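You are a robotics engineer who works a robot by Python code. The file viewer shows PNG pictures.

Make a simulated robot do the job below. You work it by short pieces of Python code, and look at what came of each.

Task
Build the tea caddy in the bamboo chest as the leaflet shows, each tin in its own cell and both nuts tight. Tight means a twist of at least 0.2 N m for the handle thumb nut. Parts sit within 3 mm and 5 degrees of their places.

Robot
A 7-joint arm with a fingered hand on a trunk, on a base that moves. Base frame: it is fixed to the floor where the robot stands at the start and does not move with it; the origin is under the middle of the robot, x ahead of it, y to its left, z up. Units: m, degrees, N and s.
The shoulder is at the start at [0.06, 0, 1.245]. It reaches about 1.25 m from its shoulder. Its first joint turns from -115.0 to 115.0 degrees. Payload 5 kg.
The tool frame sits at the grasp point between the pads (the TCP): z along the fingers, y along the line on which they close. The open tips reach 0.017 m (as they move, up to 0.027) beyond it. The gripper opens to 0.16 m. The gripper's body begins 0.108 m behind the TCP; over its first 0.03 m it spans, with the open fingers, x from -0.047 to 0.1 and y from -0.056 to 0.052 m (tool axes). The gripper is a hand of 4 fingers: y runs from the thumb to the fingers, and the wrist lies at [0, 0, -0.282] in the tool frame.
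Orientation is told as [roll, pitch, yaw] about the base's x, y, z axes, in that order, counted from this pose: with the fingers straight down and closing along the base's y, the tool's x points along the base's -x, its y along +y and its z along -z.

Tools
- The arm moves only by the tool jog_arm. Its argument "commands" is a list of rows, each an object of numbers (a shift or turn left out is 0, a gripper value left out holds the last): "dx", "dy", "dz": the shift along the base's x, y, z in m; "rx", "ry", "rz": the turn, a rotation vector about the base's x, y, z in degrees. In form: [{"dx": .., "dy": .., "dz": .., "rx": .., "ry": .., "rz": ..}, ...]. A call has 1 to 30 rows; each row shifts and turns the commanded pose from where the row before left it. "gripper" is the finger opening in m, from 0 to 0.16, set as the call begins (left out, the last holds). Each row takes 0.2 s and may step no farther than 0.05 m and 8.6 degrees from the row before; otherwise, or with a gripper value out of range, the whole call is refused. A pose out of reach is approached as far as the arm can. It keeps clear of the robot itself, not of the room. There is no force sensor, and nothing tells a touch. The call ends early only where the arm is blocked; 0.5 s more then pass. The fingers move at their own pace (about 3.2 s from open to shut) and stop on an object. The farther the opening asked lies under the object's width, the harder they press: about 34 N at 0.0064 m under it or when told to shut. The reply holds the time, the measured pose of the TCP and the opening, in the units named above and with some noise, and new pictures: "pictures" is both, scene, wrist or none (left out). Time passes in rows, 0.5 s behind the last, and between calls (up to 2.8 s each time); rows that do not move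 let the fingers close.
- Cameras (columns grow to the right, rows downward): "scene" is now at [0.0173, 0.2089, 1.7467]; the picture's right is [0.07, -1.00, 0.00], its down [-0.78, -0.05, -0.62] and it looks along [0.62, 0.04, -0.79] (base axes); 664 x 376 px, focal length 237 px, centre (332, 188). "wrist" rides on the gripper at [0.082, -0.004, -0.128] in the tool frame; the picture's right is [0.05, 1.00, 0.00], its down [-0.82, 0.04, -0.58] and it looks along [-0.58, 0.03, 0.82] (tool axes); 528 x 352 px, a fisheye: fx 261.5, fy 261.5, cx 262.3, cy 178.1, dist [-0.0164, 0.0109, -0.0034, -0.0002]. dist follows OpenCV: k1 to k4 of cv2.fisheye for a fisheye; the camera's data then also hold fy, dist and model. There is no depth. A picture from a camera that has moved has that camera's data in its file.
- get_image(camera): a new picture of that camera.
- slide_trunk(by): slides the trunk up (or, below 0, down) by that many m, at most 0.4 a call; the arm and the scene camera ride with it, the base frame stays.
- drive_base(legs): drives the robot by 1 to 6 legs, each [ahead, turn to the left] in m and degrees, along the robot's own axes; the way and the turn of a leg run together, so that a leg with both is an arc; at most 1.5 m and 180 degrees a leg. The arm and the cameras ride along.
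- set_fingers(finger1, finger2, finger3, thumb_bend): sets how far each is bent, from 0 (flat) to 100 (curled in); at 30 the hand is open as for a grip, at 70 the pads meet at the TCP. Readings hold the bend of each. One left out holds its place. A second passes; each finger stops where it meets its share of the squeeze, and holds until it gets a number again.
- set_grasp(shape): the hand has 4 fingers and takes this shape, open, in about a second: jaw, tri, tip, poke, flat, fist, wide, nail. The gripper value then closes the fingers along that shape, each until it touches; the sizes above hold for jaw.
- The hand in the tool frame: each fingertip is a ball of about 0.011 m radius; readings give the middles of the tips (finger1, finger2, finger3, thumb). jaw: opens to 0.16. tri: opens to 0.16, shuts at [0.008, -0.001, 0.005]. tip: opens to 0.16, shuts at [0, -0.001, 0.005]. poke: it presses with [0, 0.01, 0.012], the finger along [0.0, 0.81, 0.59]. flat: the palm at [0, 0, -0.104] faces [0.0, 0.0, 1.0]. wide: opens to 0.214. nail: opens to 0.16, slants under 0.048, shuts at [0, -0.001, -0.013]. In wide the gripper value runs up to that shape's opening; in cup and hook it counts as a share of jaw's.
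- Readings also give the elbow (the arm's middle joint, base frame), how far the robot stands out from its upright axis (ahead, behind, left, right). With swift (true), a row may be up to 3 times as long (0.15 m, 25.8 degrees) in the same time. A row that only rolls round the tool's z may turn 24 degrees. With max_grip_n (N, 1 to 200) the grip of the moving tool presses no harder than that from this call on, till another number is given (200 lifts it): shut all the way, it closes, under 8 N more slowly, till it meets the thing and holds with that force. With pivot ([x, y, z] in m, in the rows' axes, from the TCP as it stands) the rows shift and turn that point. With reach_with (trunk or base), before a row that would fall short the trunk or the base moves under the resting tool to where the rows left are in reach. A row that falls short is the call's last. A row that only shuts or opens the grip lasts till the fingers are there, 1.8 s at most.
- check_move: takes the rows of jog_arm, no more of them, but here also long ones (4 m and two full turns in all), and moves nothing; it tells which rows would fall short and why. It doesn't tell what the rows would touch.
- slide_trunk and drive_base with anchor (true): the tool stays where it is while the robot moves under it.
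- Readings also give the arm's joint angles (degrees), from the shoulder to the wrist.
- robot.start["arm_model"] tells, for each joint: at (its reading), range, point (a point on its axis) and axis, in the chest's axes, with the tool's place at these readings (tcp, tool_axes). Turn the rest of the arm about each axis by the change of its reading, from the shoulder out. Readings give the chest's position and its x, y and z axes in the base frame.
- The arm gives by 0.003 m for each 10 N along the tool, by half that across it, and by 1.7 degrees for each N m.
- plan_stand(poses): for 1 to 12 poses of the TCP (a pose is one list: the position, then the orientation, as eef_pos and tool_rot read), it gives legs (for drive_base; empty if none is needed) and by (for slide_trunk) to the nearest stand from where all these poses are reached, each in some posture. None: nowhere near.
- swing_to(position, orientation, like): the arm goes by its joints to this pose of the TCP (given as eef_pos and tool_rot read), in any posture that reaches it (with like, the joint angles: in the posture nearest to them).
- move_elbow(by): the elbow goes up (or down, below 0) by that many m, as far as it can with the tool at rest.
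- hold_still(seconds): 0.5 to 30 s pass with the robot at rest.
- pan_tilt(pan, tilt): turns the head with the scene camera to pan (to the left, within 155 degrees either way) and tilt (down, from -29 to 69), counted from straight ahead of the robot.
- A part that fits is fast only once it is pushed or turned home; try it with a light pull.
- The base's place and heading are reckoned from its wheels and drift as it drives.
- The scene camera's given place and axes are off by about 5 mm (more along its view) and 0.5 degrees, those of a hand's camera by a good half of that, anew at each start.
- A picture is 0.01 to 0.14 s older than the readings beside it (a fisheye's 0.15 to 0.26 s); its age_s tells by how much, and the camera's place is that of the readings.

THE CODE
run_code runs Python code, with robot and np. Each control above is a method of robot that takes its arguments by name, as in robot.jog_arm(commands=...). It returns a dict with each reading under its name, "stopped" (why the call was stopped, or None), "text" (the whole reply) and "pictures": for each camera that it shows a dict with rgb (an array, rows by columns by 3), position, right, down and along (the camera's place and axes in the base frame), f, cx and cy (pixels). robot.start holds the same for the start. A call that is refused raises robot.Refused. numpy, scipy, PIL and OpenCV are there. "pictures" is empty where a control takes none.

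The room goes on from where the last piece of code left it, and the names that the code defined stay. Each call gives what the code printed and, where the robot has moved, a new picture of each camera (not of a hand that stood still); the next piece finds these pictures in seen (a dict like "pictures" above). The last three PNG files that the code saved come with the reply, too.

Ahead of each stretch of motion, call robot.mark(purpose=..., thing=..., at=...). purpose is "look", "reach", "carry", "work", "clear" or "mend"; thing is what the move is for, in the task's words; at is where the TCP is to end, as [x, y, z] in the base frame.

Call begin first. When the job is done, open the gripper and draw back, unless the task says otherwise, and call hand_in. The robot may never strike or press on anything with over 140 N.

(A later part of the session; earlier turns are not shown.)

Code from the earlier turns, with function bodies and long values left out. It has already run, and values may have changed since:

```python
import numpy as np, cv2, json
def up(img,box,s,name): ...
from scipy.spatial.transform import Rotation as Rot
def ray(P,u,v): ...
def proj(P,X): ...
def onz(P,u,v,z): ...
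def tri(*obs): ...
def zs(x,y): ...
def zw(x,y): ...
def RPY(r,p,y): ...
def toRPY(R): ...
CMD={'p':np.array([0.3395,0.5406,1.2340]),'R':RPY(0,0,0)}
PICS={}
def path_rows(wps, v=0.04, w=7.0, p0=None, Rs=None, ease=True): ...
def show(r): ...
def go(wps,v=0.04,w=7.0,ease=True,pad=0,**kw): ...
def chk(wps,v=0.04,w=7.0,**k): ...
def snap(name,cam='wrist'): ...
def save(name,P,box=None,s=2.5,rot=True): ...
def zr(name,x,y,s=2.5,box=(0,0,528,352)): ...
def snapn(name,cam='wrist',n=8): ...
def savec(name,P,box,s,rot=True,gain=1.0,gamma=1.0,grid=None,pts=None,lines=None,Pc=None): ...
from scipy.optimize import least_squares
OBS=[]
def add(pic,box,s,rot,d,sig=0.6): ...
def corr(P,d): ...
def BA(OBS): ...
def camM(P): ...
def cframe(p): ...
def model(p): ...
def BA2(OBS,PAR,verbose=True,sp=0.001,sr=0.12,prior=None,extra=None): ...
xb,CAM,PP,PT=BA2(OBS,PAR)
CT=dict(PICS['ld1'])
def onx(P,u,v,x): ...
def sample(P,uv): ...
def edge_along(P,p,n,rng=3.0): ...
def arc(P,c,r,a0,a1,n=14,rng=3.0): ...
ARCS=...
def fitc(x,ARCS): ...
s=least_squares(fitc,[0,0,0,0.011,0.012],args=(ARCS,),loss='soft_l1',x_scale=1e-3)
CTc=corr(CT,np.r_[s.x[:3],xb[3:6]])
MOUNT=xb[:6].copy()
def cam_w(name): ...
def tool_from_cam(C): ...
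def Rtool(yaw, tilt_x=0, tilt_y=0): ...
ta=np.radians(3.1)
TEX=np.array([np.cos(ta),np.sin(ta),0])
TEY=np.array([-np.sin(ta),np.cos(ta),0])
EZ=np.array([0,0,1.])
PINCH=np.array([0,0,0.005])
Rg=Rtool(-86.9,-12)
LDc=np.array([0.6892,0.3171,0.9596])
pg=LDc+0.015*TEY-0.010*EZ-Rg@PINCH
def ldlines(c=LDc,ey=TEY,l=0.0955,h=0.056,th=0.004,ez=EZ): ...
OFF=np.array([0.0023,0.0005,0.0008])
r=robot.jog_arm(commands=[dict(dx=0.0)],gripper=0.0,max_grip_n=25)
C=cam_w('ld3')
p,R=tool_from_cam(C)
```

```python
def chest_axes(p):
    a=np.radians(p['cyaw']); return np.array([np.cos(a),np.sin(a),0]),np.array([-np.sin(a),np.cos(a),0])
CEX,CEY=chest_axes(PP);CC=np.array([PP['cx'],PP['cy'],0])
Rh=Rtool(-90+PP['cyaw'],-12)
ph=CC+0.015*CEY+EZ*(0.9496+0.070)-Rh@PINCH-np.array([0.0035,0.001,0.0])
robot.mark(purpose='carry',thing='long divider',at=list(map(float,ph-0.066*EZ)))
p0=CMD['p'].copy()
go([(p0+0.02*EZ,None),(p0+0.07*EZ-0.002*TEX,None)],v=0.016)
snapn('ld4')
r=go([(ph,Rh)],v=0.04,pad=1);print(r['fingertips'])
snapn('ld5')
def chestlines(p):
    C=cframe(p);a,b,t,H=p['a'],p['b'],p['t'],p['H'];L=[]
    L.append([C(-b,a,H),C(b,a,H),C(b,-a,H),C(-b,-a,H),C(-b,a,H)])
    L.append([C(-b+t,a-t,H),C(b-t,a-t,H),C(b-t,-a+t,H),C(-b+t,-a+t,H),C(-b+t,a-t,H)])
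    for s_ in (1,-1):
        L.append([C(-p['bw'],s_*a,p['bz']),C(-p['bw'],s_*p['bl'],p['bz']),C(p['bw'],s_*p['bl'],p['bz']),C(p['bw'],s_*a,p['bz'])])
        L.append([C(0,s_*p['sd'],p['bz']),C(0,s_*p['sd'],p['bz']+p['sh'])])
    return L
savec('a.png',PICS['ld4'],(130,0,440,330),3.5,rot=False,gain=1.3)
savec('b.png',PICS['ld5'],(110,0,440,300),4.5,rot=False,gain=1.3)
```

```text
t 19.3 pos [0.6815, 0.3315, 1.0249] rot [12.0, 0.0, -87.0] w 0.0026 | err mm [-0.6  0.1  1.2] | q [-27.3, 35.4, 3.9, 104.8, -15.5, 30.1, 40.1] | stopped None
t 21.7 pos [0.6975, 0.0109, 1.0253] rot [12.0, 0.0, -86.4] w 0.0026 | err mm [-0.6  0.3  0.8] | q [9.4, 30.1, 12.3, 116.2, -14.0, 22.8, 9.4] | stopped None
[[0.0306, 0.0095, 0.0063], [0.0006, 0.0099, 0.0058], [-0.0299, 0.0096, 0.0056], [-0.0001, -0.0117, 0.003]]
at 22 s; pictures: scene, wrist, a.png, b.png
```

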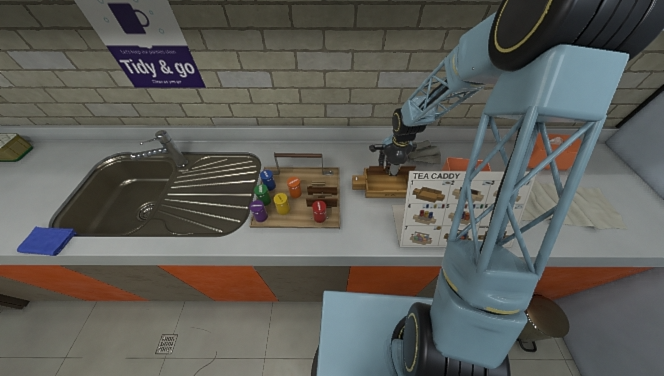

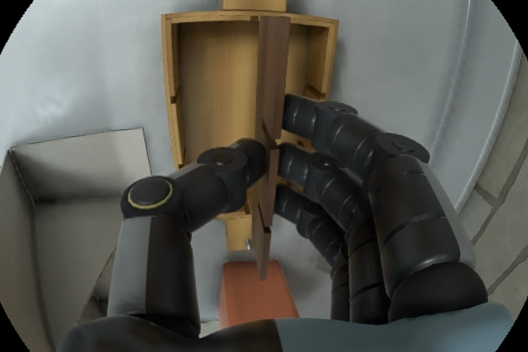

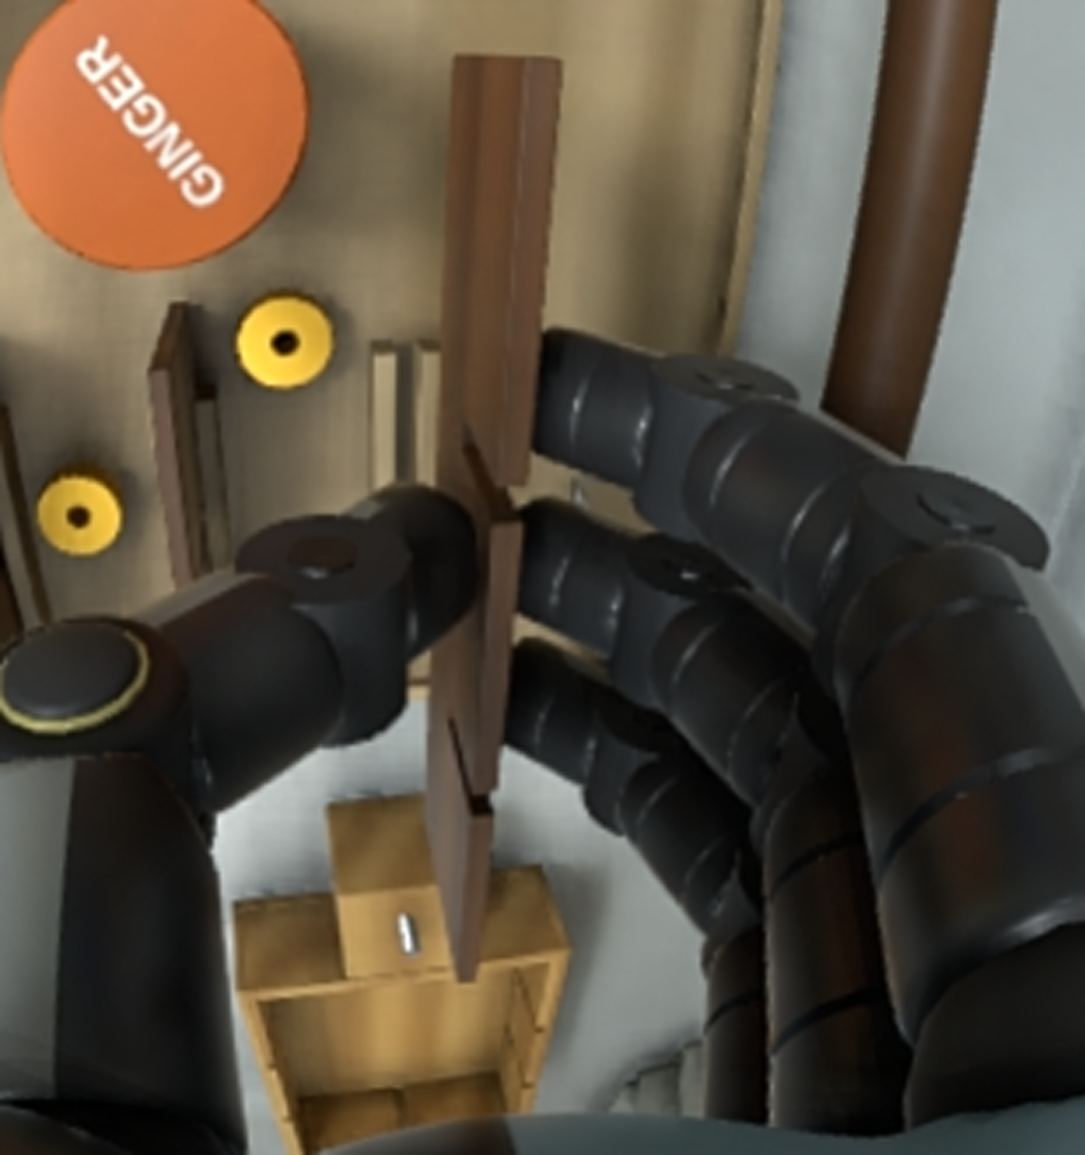

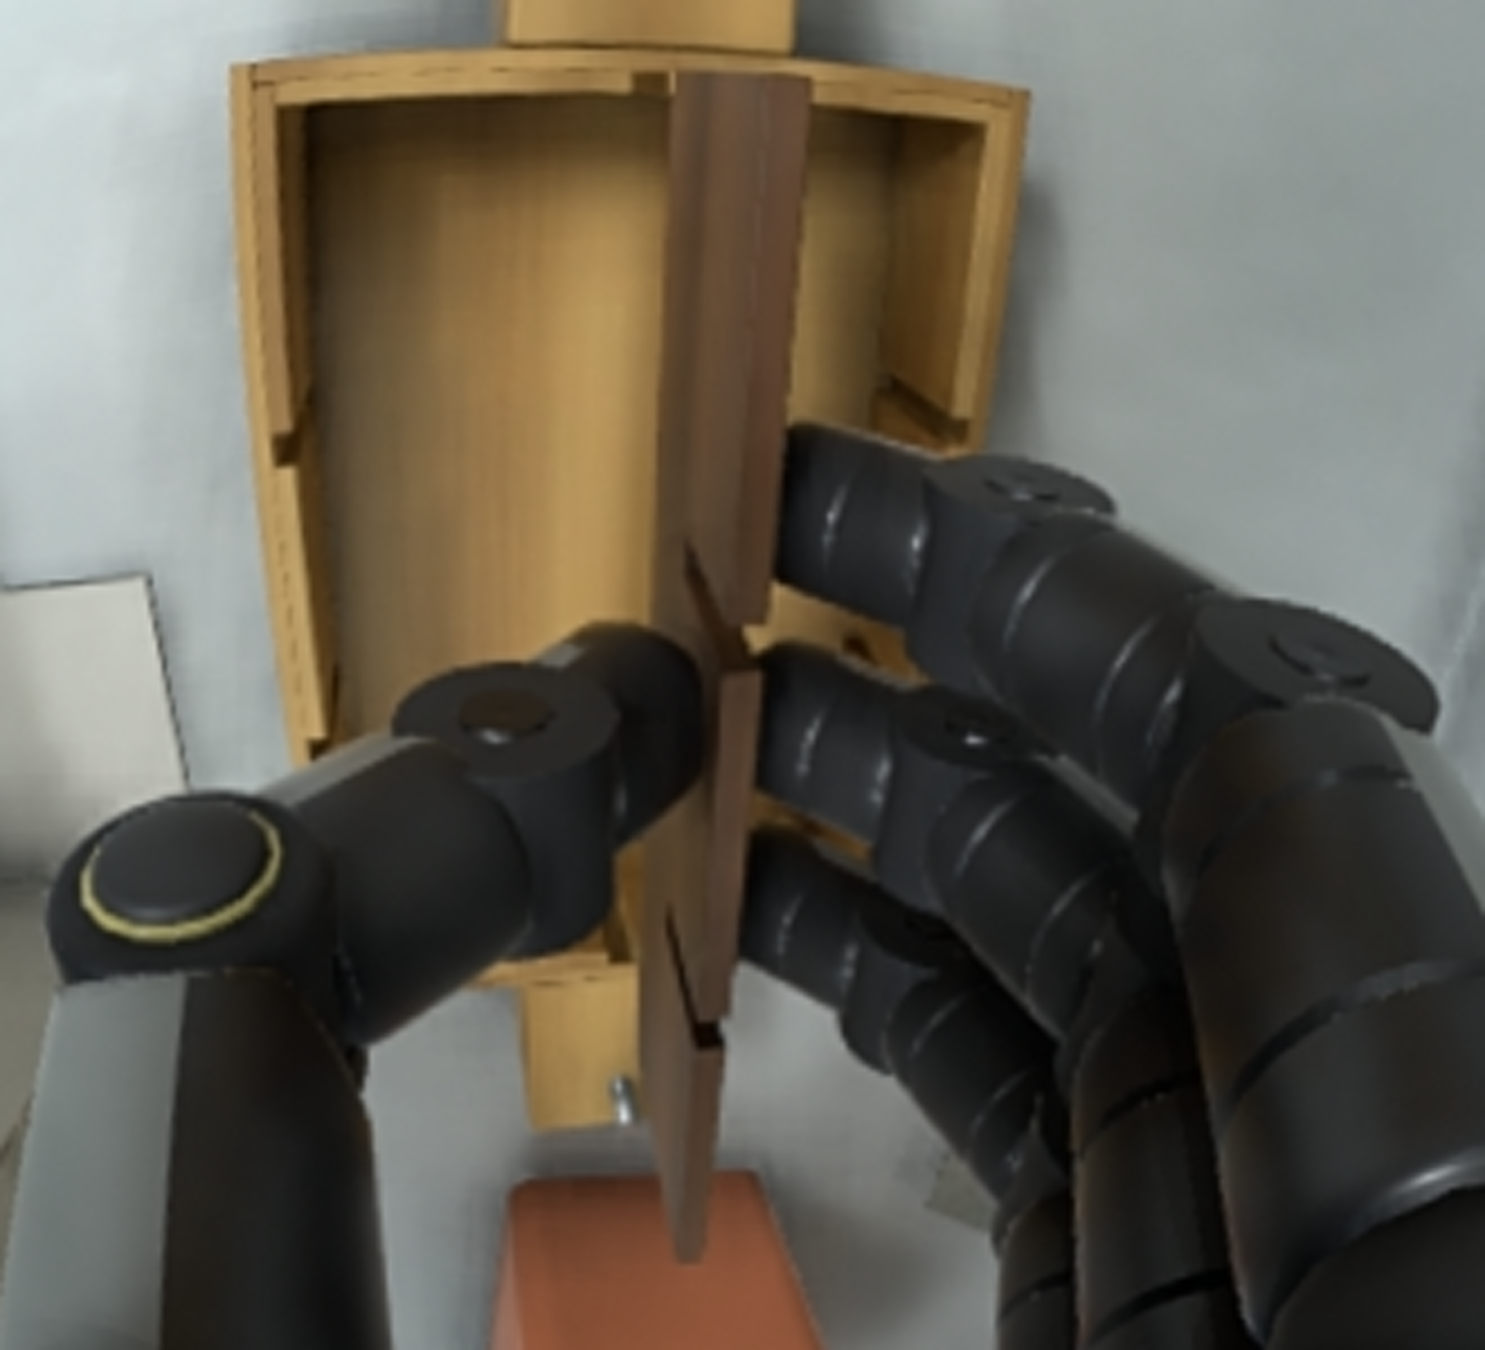

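```python
savec('a.png',PICS['ld5'],(155,0,350,110),8,rot=False,gain=1.3)
savec('b.png',PICS['ld5'],(205,185,295,290),12,rot=False,gain=1.6,gamma=0.8)
savec('c.png',PICS['ld5'],(165,85,330,175),8,rot=False,gain=1.4,gamma=0.8)
```

```text
at 22 s; pictures: a.png, b.png, c.png
```

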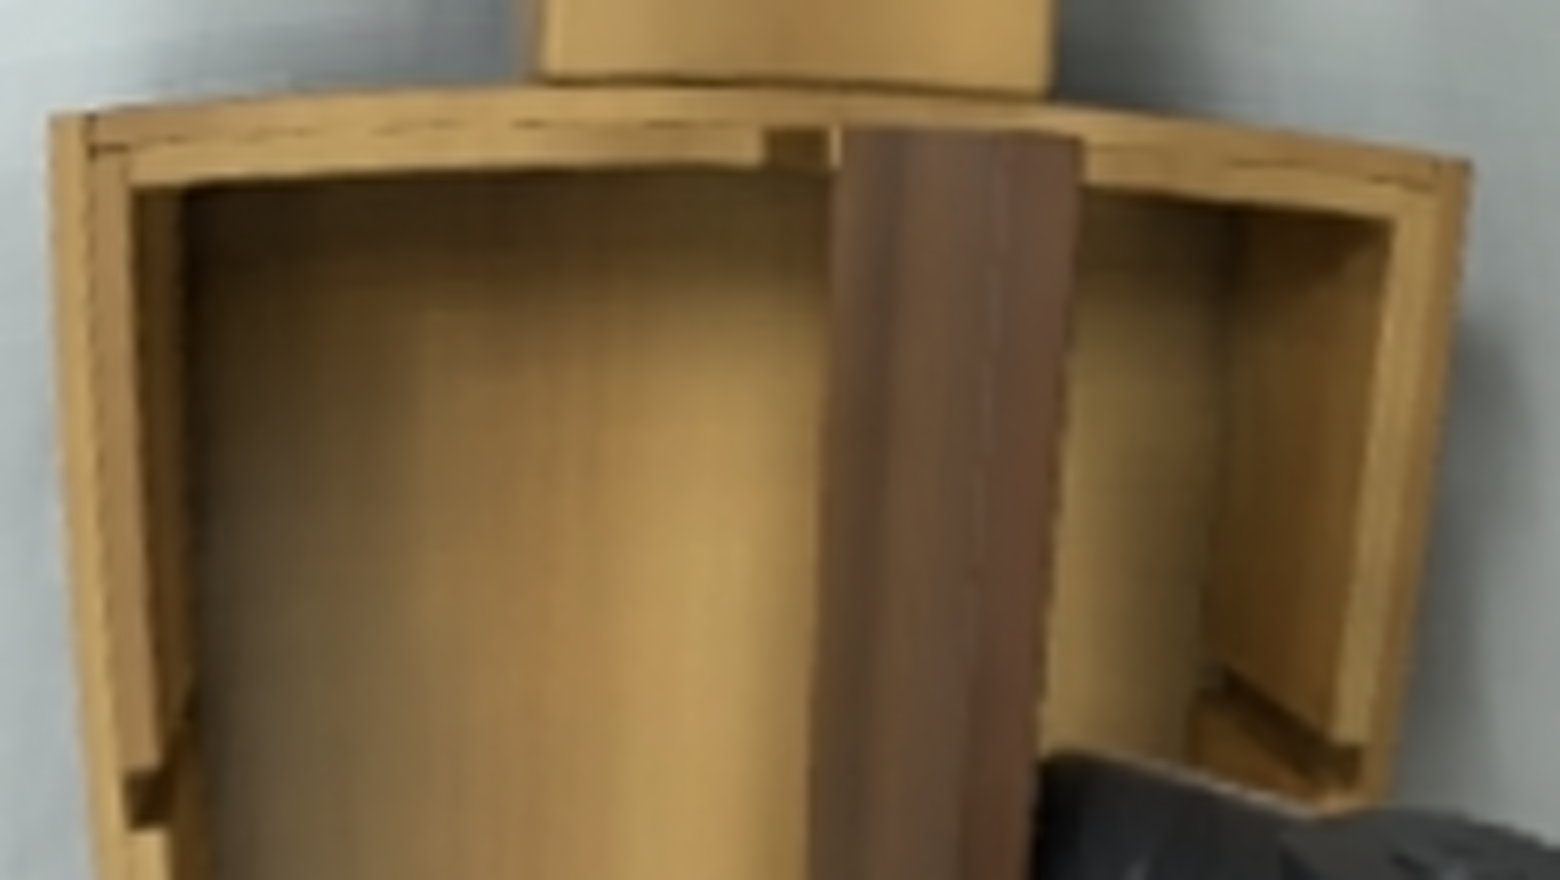

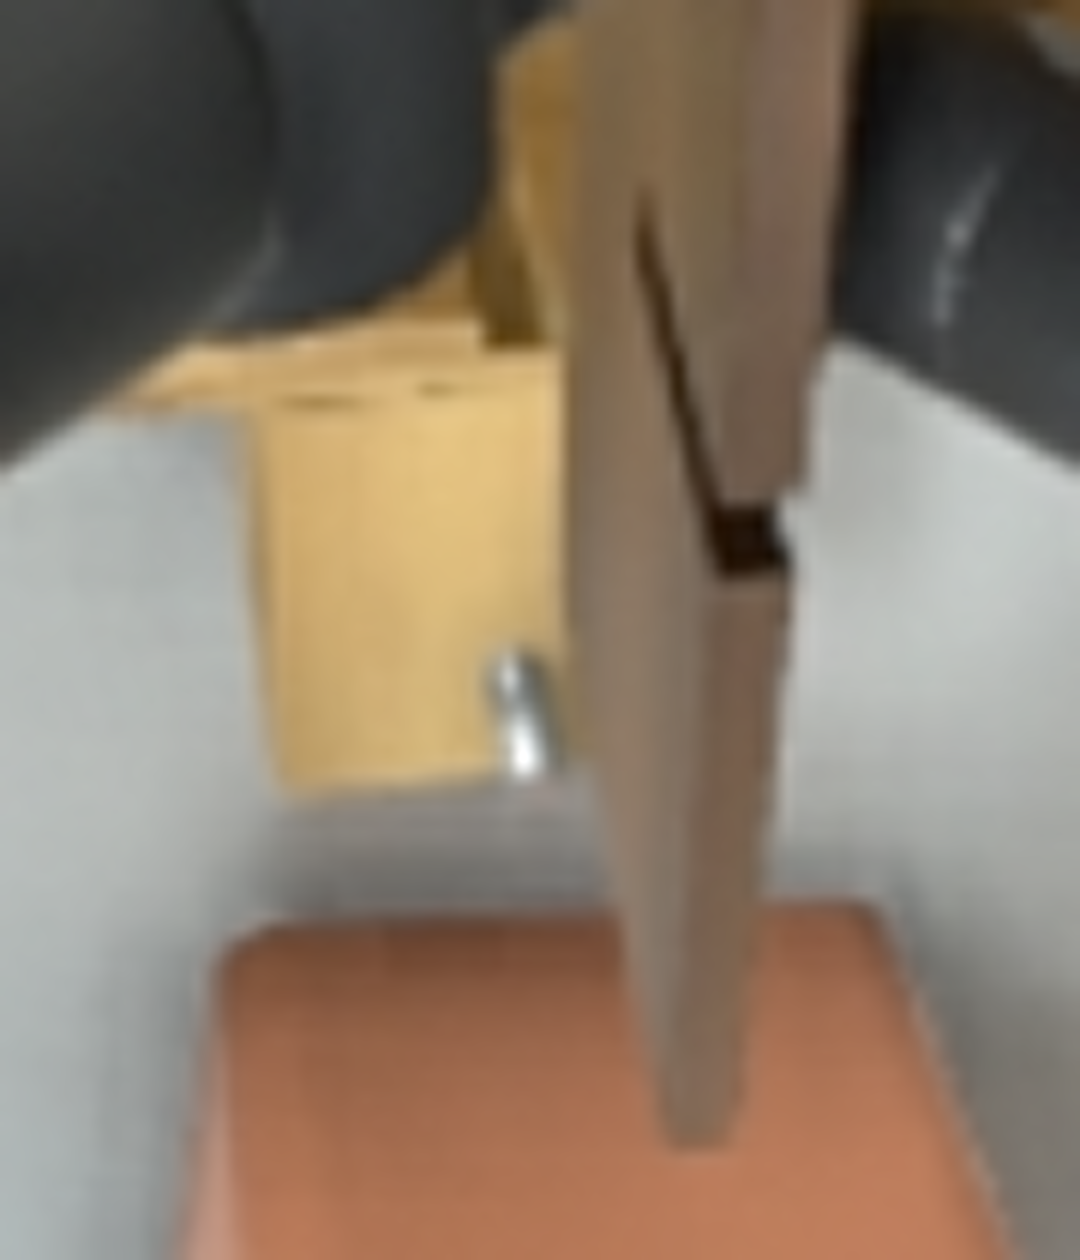

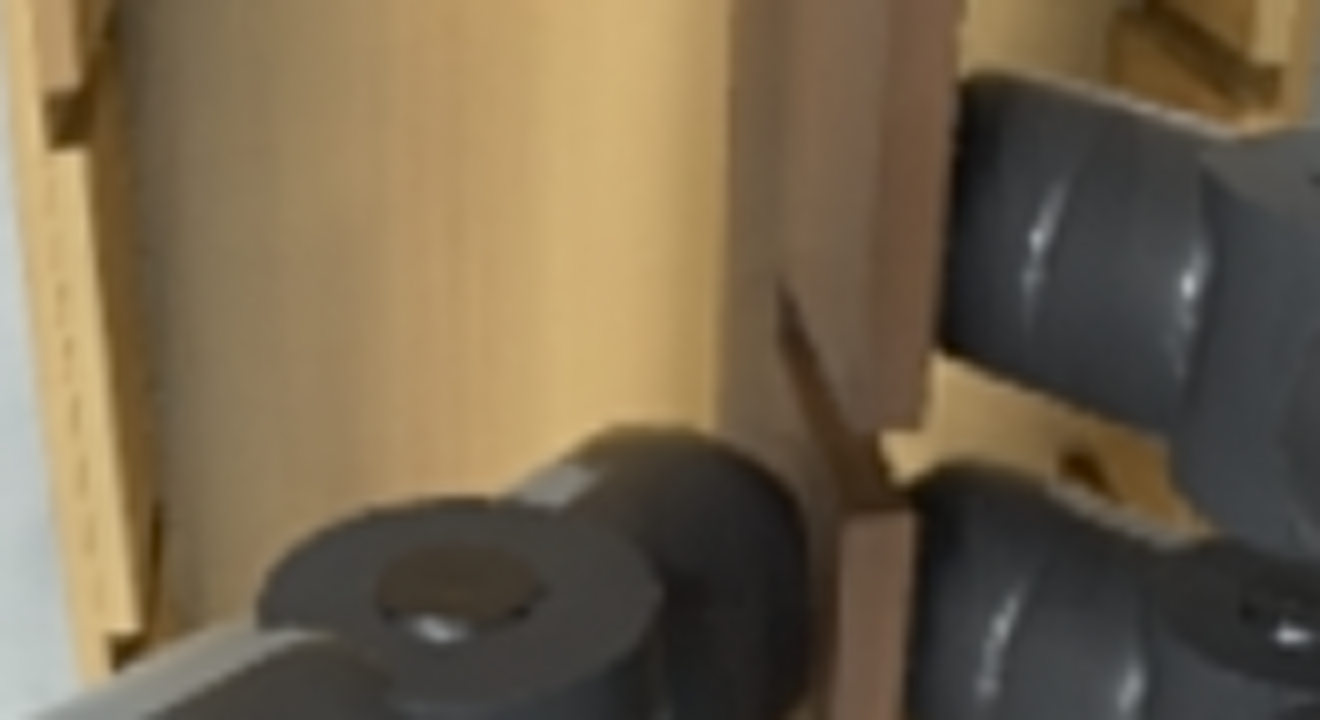

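```python
add('ld5',(155,0,350,110),8,False,dict(cTFL=(52,116),cTBL=(1473,162),ciFL=(132,187),ciBL=(1392,220),Lg=(795,147),fg1=(144,799),bg1=(1346,768),LbIF=(543,80),LbIB=(1053,97)),sig=0.3)
add('ld5',(205,185,295,290),12,False,dict(Rg=(519,333),RbTF=(278,798),RbIF=(243,412),RstudB=(515,680),RstudT=(532,765)),sig=0.35)
add('ld5',(165,85,330,175),8,False,dict(fg2=(128,655)),sig=0.4)
add('ld2',(130,0,440,300),4,False,dict(LD_TL=(594,67),LD_BL=(503,64),nut2=(343,458),nut1=(69,683),A_TL=(167,516),A_TR=(263,1050),LbBF=(394,1014),LbTF=(415,1133),LbTB=(573,1117),cBFL=(277,1124),cBBL=(654,1073),LD_s2=(537,809),LD_s1=(563,492)),sig=0.5)
add('ld4',(130,0,440,330),3.5,False,dict(nut2=(286,343),nut1=(78,516),A_TL=(160,372),LbBF=(328,805),cBFL=(234,903),cTFL=(238,992),cBBL=(542,867),cTBL=(571,947),LstudT=(407,945)),sig=0.5)
OBS=[o for o in OBS if not (o[0]=='W0' and o[1]=='A_TL')]
def ex(x,pp,M): return [(pp['th']-0.0048)/0.0001]
xb,CAM,PP,PT=BA2(OBS,PP,extra=ex)
def fit_edges(P,C,segs_fn,x0,prior_fn=None,iters=4,rng=(3,2,1.5,1.2),gmin=6,sig=0.25,mask=None):
    # segs_fn(x)-> list of (A,B,n) 3D segments
    x=np.array(x0,float)
    def pts(x):
        X=[];D=[]
        for A,B,n in segs_fn(x):
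            for f in (np.arange(n)+.5)/n: X.append(A+f*(B-A));D.append((B-A)/np.linalg.norm(B-A))
        return np.array(X),np.array(D)
    for it in range(iters):
        X,D=pts(x);uv=proj(C,X);t=proj(C,X+1e-4*D)-uv;t/=np.linalg.norm(t,axis=1)[:,None];N=np.stack([-t[:,1],t[:,0]],1)
        E=[edge_along(P,a,n,rng[min(it,len(rng)-1)]) for a,n in zip(uv,N)];Q=np.array([e[0] for e in E]);ok=np.array([e[1]>gmin for e in E])
        ok&=(uv[:,0]>1)&(uv[:,0]<527)&(uv[:,1]>1)&(uv[:,1]<351)
        if mask is not None: ok&=mask(uv)
        def f(x):
            r=(np.sum((proj(C,pts(x)[0])-Q)*N,1)/sig)[ok]
            return np.r_[np.sign(r)*np.sqrt(2*(np.sqrt(1+r*r)-1)),prior_fn(x) if prior_fn else []]
        s=least_squares(f,x,x_scale=1e-3);x=s.x
    r=np.sum((proj(C,pts(x)[0])-Q)*N,1)
    sd=np.sqrt(np.diag(np.linalg.pinv(s.jac.T@s.jac)))
    print('edge fit n',ok.sum(),'/',len(ok),'med|r|',np.median(np.abs(r[ok])).round(2),'max',np.abs(r[ok]).max().round(2))
    return x,sd,r
MOUNT=xb[:6].copy()
s=least_squares(fitc,[0,0,0,0.011,0.012],args=(ARCS,),loss='soft_l1',x_scale=1e-3);CTc=corr(CT,np.r_[s.x[:3],xb[3:6]]);print(CTc['position'])
for n in ('ld1','ld2','ld4','ld5'):
    p,R=tool_from_cam(CAM[n]);print(n,p,toRPY(R),(p-PICS[n]['cmd'][0])*1000,(p-PICS[n]['reading']['eef_pos'])*1000)
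```

```text
wrist [0.1947 0.4434 2.334 ] [-0.0337 -0.4245  0.0804] sd [0.9712 1.4787 2.1486] scene [ 4.5739  1.1395 -2.5843] [-0.1736  0.2612 -0.0881]
{'cx': (0.7035, 0.0009), 'cy': (-0.0029, 0.001), 'cyaw': (3.4988, 0.1606), 'z0': (0.9011, 0.0026), 'H': (0.0457, 0.0004), 'a': (0.0998, 0.0004), 'b': (0.0683, 0.0002), 't': (0.0077, 0.0002), 'bl': (0.1557, 0.0006), 'bw': (0.0236, 0.0002), 'bz': (0.0455, 0.0005), 'sd': (0.139, 0.0006), 'sh': (0.0133, 0.0006), 'g': (0.0316, 0.0002), 'ldx': (0.6889, 0.0009), 'ldy': (0.317, 0.0009), 'tyaw': (2.9774, 0.1757), 'ldl': (0.0955, 0.0004), 'dtop': (0.9613, 0.0026), 'dbot': (0.9063, 0.0027), 'ax': (0.6306, 0.0008), 'ay': (0.2812, 0.0009), 'bx': (0.5709, 0.0009), 'by': (0.2779, 0.0009), 'cl': (0.0639, 0.0003), 'ctop': (0.961, 0.0026), 'th': (0.0047, 0.0001)}
S1 dpos(base)mm [-0.0606 -0.1314  0.0369] [-0.01    0.015  -0.0051] rms 0.32 [('cTFL', [1.1, -0.1])]
W0 dpos(base)mm [ 0.515  -0.7861 -0.0999] [-0.046  -0.0498 -0.0019] rms 0.37 []
chest1 dpos(base)mm [ 0.9579 -0.465  -0.0106] [-0.072  -0.0818  0.0482] rms 0.36 [('LbTF', [0.0, 0.9]), ('LstudT', [-0.1, -1.2])]
ld1 dpos(base)mm [-0.0199  0.3947  0.7385] [-0.0052 -0.05    0.0461] rms 0.33 [('LstudT', [0.2, -1.5])]
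ld2 dpos(base)mm [ 0.0081 -0.6351 -0.512 ] [-0.0301 -0.0207 -0.0698] rms 0.44 [('LbTF', [-0.8, 1.0]), ('LD_s2', [1.4, -0.2])]
ld4 dpos(base)mm [ 0.324  -0.4989 -0.4966] [ 0.0453  0.0184 -0.0031] rms 0.39 [('LstudT', [1.5, 0.0])]
ld5 dpos(base)mm [-0.2447  0.3646 -1.5221] [ 0.0965  0.0308 -0.1285] rms 0.44 [('LbIB', [-0.6, 0.9]), ('RbIF', [1.0, -0.7]), ('RstudB', [-0.2, -1.1])]
tray1 dpos(base)mm [-1.4793  1.7569  1.8451] [0.0062 0.0852 0.1219] rms 0.44 [('RbTF', [-1.0, -0.4]), ('RbTB', [-1.2, -0.1])]
barL [0.7393 0.494  1.0253]
barR [0.757  0.2918 1.0198]
blue [0.6606 0.5216 0.9884]
green [0.5806 0.5251 0.9883]
nut1 [0.5971 0.2887 0.9185]
nut2 [0.6556 0.3372 0.9183]
orange [0.6294 0.3992 0.9867]
purple [0.5036 0.522  0.984 ]
red [0.515  0.2821 0.9873]
trBL [0.7717 0.574  0.9103]
trBR [0.7927 0.2151 0.911 ]
trFL [0.4545 0.5573 0.9064]
trFR [0.4746 0.1972 0.9064]
yellow [0.5409 0.4365 0.9881]
[ 0.0801 -0.0075 -0.1276]
ld1 [0.6854 0.3299 1.0606] [ -0.0141   0.0939 -87.4665] [ 5.3964 -0.1421  0.5856] [ 6.1964 -1.6421 -1.3144]
ld2 [0.6842 0.3311 0.9812] [ 12.0502  -0.1128 -86.9132] [ 3.3613 -0.7138  0.2504] [ 3.7287 -1.3701 -0.4036]
ld4 [0.686  0.3315 1.0235] [ 12.0665  -0.0406 -86.9064] [ 3.9245  0.1677 -0.1707] [ 4.4797  0.0273 -1.38  ]
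ld5 [0.7013 0.0113 1.0239] [ 12.107    0.1381 -86.1857] [ 3.1972  0.7143 -0.6251] [ 3.7731  0.3795 -1.4343]
at 22 s; pictures: none, as the robot has not moved
```

```python
def frame6(x,o0,R0_):
    return o0+R0_@x[:3], R0_@Rot.from_rotvec(x[3:6]).as_matrix()
def Rz(d): return Rot.from_euler('z',d,degrees=True).as_matrix()
def chest_frame(p): return np.array([p['cx'],p['cy'],p['z0']+p['H']]),Rz(p['cyaw'])   # origin: middle of the rim
def ld_segs(o,R,l=0.0953,h=0.055,th=0.0048,g=0.0316,sw=0.0033):
    # origin: middle of the top edge; x across, y along, z up
    F=lambda a,b,c:o+R@np.array([a,b,c]);t=th/2
    return [(F(t,l-0.002,0),F(t,0.06,0),8),(F(-t,l-0.002,-h),F(-t,0.02,-h),12),(F(-t,-0.05,-h),F(-t,-l+0.004,-h),6),
            (F(t,-0.025,0),F(t,-g+sw,0),2),(F(t,-g-sw-0.002,0),F(t,-l+0.003,0),10),(F(-t,-l,-h+0.008),F(-t,-l,-0.003),6),
            (F(-t*.6,-l,0),F(t*.6,-l,0),3),(F(-t*.7,l,0),F(t*.7,l,0),3),(F(-t,l,-0.004),F(-t,l,-h+0.004),6),
            (F(-t*.6,g-sw,0),F(t*.6,g-sw,0),2),(F(-t*.6,-g-sw,0),F(t*.6,-g-sw,0),2),(F(-t*.6,-g+sw,0),F(t*.3,-g+sw,0),2),(F(t*.2,g+sw,0),F(t*.8,g+sw,0),2)]
oc,Rc=chest_frame(PP)
def fit_ld(name,C,o0,R0_):
    x,sd,r=fit_edges(PICS[name],C,lambda x:ld_segs(*frame6(x,o0,R0_),h=0.055+x[6],th=0.0048+x[7]),np.zeros(8),lambda x:np.r_[x[6]/0.0006,x[7]/0.0002,x[:3]/0.005,x[3:6]/0.1],rng=(4,3,2,1.5))
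    print(np.round(x[[0,1,2,6,7]]*1000,2),np.degrees(x[3:6]),'sd',np.round(sd[:3]*1000,2),np.degrees(sd[3:6]));print(np.round(r,1))
    return frame6(x,o0,R0_)+(0.055+x[6],0.0048+x[7])
pt,Rt=tool_from_cam(CAM['ld5'])
o0=pt+Rt@PINCH-0.0165*Rc[:,1]+0.012*EZ+0.0005*Rc[:,0]
od,Rd,hd,thd=fit_ld('ld5',CAM['ld5'],o0,Rc)
def rel(o,R,oc,Rc,pts):
    print('rot vs chest (deg about x,y,z)',np.degrees(Rot.from_matrix(Rc.T@R).as_rotvec()))
    for q in pts: print('  ',q,'->',np.round(Rc.T@(o+R@np.array(q)-oc)*1000,2))
rel(od,Rd,oc,Rc,[(0,0.0953,-hd),(0,-0.0953,-hd),(0,0,0)])
print('in tool',Rt.T@(od-pt))
savec('a.png',PICS['ld5'],(150,0,350,290),5,rot=False,gain=1.3,lines=chestlines(PP)+[([a,b],(255,0,0)) for a,b,n in ld_segs(od,Rd,h=hd,th=thd)],Pc=CAM['ld5'])
```

```text
edge fit n 62 / 64 med|r| 0.24 max 1.53
[-1.99  2.53  1.56 -0.17  0.03] [ 0.3108 -2.0308  0.2086] sd [0.09 0.05 0.13] [0.0915 0.2143 0.037 ]
[-0.4 -0.6  0.4  0.4  0.3  0.  -0.2  0.4 -0.2  0.1  0.2 -0.4 -0.4 -0.   0.2 -0.4 -0.2  0.1  0.3  0.5  0.6 -0.3 -1.5  0.1  0.2  0.4 -0.1 -0.  -0.  -0.4 -0.1
  0.2 -0.1  0.1  0.1 -0.  -0.1  0.2 -1.5  0.1  0.6 -0.  -0.9  0.2  0.1  0.  -0.1  0.2  0.4 -0.1  0.1  0.1  0.1 -0.  -0.  -0.   0.7  0.7  0.2  0.5 -0.5 -0.5
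 -0.4 -0.5]
rot vs chest (deg about x,y,z) [ 0.3108 -2.0308  0.2086]
   (0, 0.0953, np.float64(-0.0548333947301501)) -> [-0.17 95.96 31.44]
   (0, -0.0953, np.float64(-0.0548333947301501)) -> [  0.54 -94.63  30.42]
   (0, 0, 0) -> [-1.76  0.36 85.73]
in tool [-0.0139  0.0013 -0.0086]
at 22 s; pictures: a.png
```

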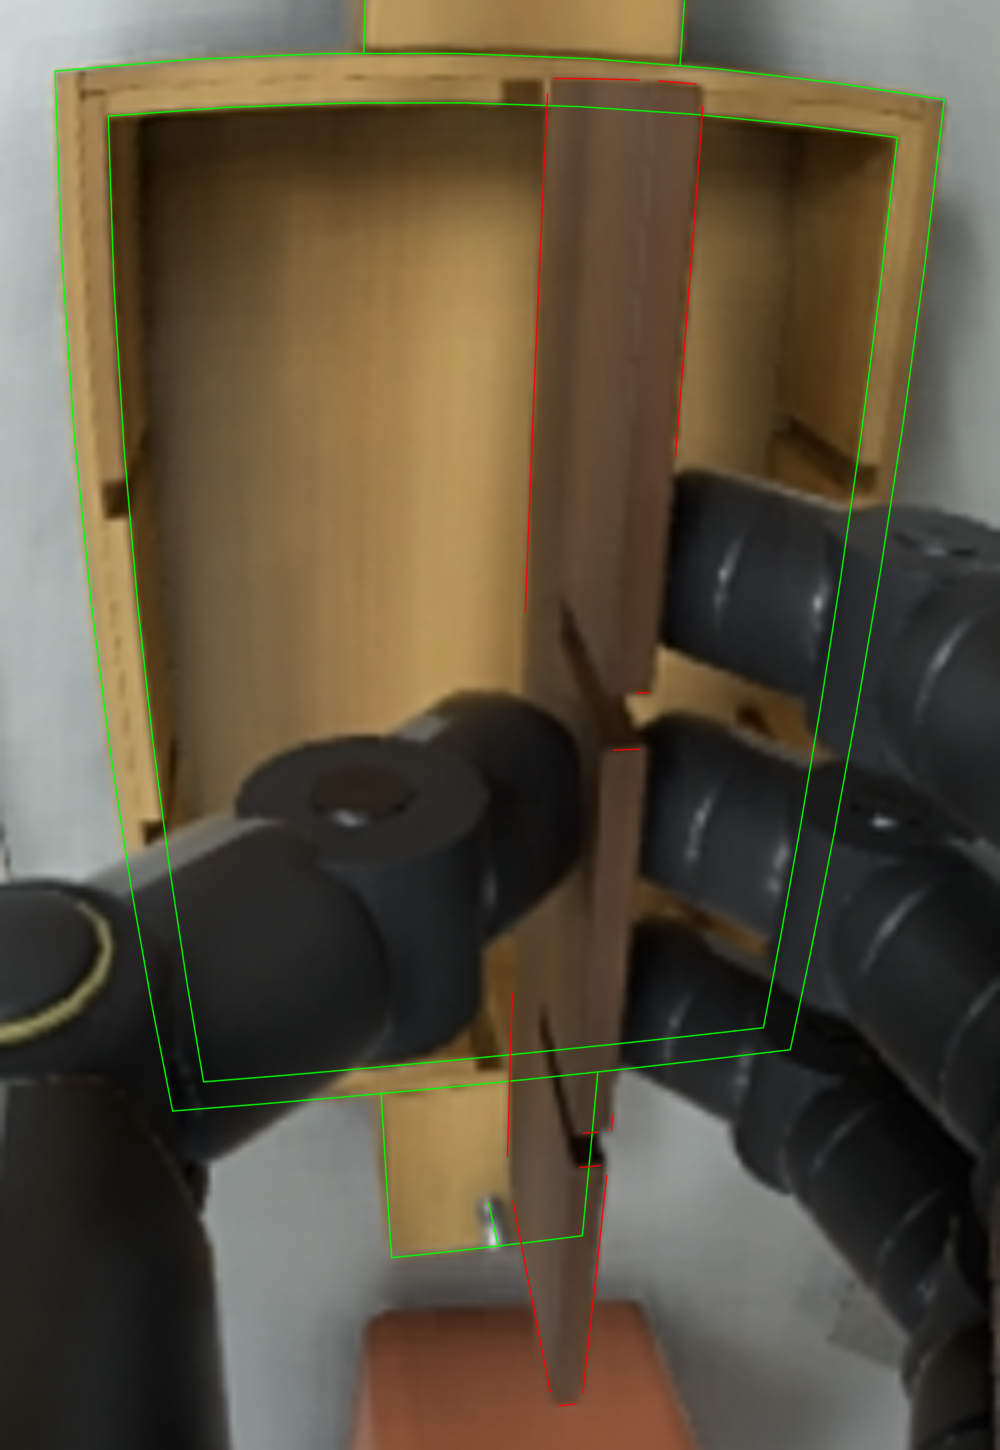

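```python
def target_cmd(C,o,R,o2,R2):
    pt,Rt=tool_from_cam(C);D=R2@R.T
    return CMD['p']+(o2+D@(pt-o)-pt), D@CMD['R']
def chest_segs(p):
    C=cframe(p);a,b,t,H=p['a'],p['b'],p['t'],p['H'];S=[]
    for s_ in (1,-1):
        S+=[(C(s_*b,a-0.003,H),C(s_*b,-a+0.003,H),24)]
        S+=[(C(-b+0.003,s_*a,H),C(-p['bw']-0.003,s_*a,H),6),(C(b-0.003,s_*a,H),C(p['bw']+0.003,s_*a,H),6)]
        S+=[(C(s_*p['bw'],a+0.004,p['bz']),C(s_*p['bw'],p['bl']-0.003,p['bz']),6),(C(s_*p['bw'],-a-0.004,p['bz']),C(s_*p['bw'],-p['bl']+0.003,p['bz']),6)]
        S+=[(C(-p['bw']+0.003,s_*p['bl'],p['bz']),C(p['bw']-0.003,s_*p['bl'],p['bz']),8)]
        for u0,u1 in ((-b+t+0.002,-0.006),(0.006,b-t-0.002)): S+=[(C(u0,s_*(a-t),H),C(u1,s_*(a-t),H),7)]
        for v0,v1 in ((a-t-0.002,p['g']+0.006),(p['g']-0.006,-p['g']+0.006),(-p['g']-0.006,-a+t+0.002)): S+=[(C(s_*(b-t),v0,H),C(s_*(b-t),v1,H),6)]
        for e in (1,-1):
            for k in (1,-1): S+=[(C(s_*(b-t+0.001),e*p['g']+k*0.0033,H),C(s_*(b-t+0.003),e*p['g']+k*0.0033,H),1)]
            S+=[(C(e*0.0033,s_*(a-t+0.001),H),C(e*0.0033,s_*(a-t+0.003),H),2)]
        S+=[(C(-0.002,s_*(a-t+0.004),H),C(0.002,s_*(a-t+0.004),H),2)]
    return S
def bamboo_mask(P,extra_polys=(),C=None):
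    im=np.asarray(P['rgb'],np.float32);R_,G_,B_=im[...,0],im[...,1],im[...,2]
    hand=(np.max(im,2)<75)&((R_-B_)<18)
    hand=cv2.morphologyEx(hand.astype(np.uint8),cv2.MORPH_OPEN,np.ones((3,3),np.uint8))
    hand=cv2.morphologyEx(hand,cv2.MORPH_CLOSE,np.ones((7,7),np.uint8))
    for X in extra_polys: cv2.fillConvexPoly(hand,cv2.convexHull(np.round(proj(C,X)).astype(np.int32)),1)
    hand=cv2.dilate(hand,np.ones((5,5),np.uint8))
    bam=cv2.dilate((((R_-B_)>0.33*R_)&(G_>0.66*R_)&(R_>50)).astype(np.uint8),np.ones((5,5),np.uint8))
    ok=(hand==0)&(bam>0)
    return lambda uv: ok[np.clip(uv[:,1].astype(int),0,351),np.clip(uv[:,0].astype(int),0,527)]
def box_pts(o,R,hx,hy,z0,z1,n=9):
    return np.array([o+R@np.array([a,b,c]) for a in (-hx,hx) for b in np.linspace(-hy,hy,n) for c in (z0,z1)])
def loc_chest(name,polys=(),C0=None,rng=(3,2,1.5,1.2),sp=0.0015,sr=0.15):
    P=PICS[name];C0=corr(P,MOUNT) if C0 is None else C0;S=chest_segs(PP)
    cp=np.array(C0['position'])
    def T(x): 
        Rr=Rot.from_rotvec(x[3:6]).as_matrix();return lambda X:cp+Rr.T@(X-cp-x[:3])
    def sf(x):
        f=T(x);return [(f(a),f(b),n) for a,b,n in S]
    x,sd,r=fit_edges(P,C0,sf,np.zeros(6),lambda x:np.r_[x[:3]/sp,x[3:]/np.radians(sr)],rng=rng,mask=bamboo_mask(P,polys,C0),sig=0.35)
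    Rr=Rot.from_rotvec(x[3:6]).as_matrix();C=dict(C0);C['position']=cp+x[:3];C['right'],C['down'],C['along']=(Rr@camM(C0)).T
    print('cam shift mm',np.round(x[:3]*1000,2),'deg',np.round(np.degrees(x[3:]),2),'sd',np.round(sd[:3]*1000,2))
    CAM[name]=C;return C
Cold=CAM['ld5']
C=loc_chest('ld5',[box_pts(od,Rd,thd/2,0.0953,0,-hd)],C0=Cold)
def rebase(o,R,Ca,Cb):
    D=camM(Cb)@camM(Ca).T;return np.array(Cb['position'])+D@(o-np.array(Ca['position'])),D@R
od,Rd=rebase(od,Rd,Cold,C);rel(od,Rd,oc,Rc,[(0,0.0953,-hd),(0,-0.0953,-hd)])
p2,R2=target_cmd(C,od,Rd,oc+EZ*(hd+0.004),Rc);print((p2-CMD['p'])*1000,toRPY(R2))
go([(p2,R2)],v=0.012,pad=1)
snapn('ld6')
C6=corr(PICS['ld6'],MOUNT);o6,R6=rebase(od,Rd,C,C6)
C6b=loc_chest('ld6',[box_pts(o6,R6,thd/2,0.0953,0,-hd)]);o6,R6=rebase(o6,R6,C6,C6b)
o6,R6,hd6,_=fit_ld('ld6',C6b,o6,R6);rel(o6,R6,oc,Rc,[(0,0.0953,-hd6),(0,-0.0953,-hd6)])
savec('a.png',PICS['ld6'],(150,0,360,300),5,rot=False,gain=1.3,lines=chestlines(PP)+[([a,b],(255,0,0)) for a,b,n in ld_segs(o6,R6,h=hd,th=thd)],Pc=C6b)
savec('b.png',PICS['ld6'],(225,0,305,50),14,rot=False,gain=1.3)
savec('c.png',PICS['ld6'],(215,200,295,290),12,rot=False,gain=1.3)
```

```text
edge fit n 84 / 196 med|r| 0.19 max 1.24
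cam shift mm [ 0.2   0.42 -0.03] deg [-0.1   0.01  0.08] sd [0.48 0.28 0.25]
rot vs chest (deg about x,y,z) [ 0.2137 -2.0112  0.2853]
   (0, 0.0953, np.float64(-0.0548333947301501)) -> [-0.   96.12 31.4 ]
   (0, -0.0953, np.float64(-0.0548333947301501)) -> [  0.96 -94.47  30.71]
[  1.2467  -0.5742 -27.0847] [  9.9892  -0.2171 -86.7395]
t 22.9 pos [0.699, 0.0105, 0.9982] rot [10.1, -0.2, -86.7] w 0.0026 | err mm [-0.3  0.5  0.8] | q [7.9, 33.1, 10.8, 115.0, -14.7, 22.8, 10.5] | stopped None
edge fit n 93 / 196 med|r| 0.18 max 1.04
cam shift mm [-0.59 -0.72 -1.55] deg [0.09 0.06 0.04] sd [0.38 0.23 0.19]
edge fit n 61 / 64 med|r| 0.25 max 1.48
[-0.14  0.02  0.14 -0.01  0.12] [ 0.0775 -0.1541 -0.056 ] sd [0.09 0.05 0.14] [0.0991 0.214  0.0382]
[-0.5 -0.9 -1.2  0.3  0.3  0.  -0.1  0.6  0.1 -0.5  0.1  0.2 -0.4 -0.1  0.1 -0.3 -0.1  0.1  0.4  0.5 -1.4 -0.3 -0.1  0.1  0.4 -1.1 -0.1  0.2  0.1 -0.3  0.1
  0.5 -0.2 -0.  -0.1  0.6  0.1  0.6  0.2  0.4 -1.5 -1.5 -0.5  0.2  0.1 -0.  -0.1  0.1  0.1 -0.2  0.1  0.1  0.1  0.2 -0.9 -0.9  0.9  0.9  0.4  0.4 -0.4 -0.5
 -0.2 -0.4]
rot vs chest (deg about x,y,z) [-0.0365 -0.2782 -0.3248]
   (0, 0.0953, np.float64(-0.054985826797775056)) -> [ 0.58 92.66  3.82]
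   (0, -0.0953, np.float64(-0.054985826797775056)) -> [ -0.5  -97.94   3.94]
at 23 s; pictures: scene, wrist, a.png, b.png, c.png
```

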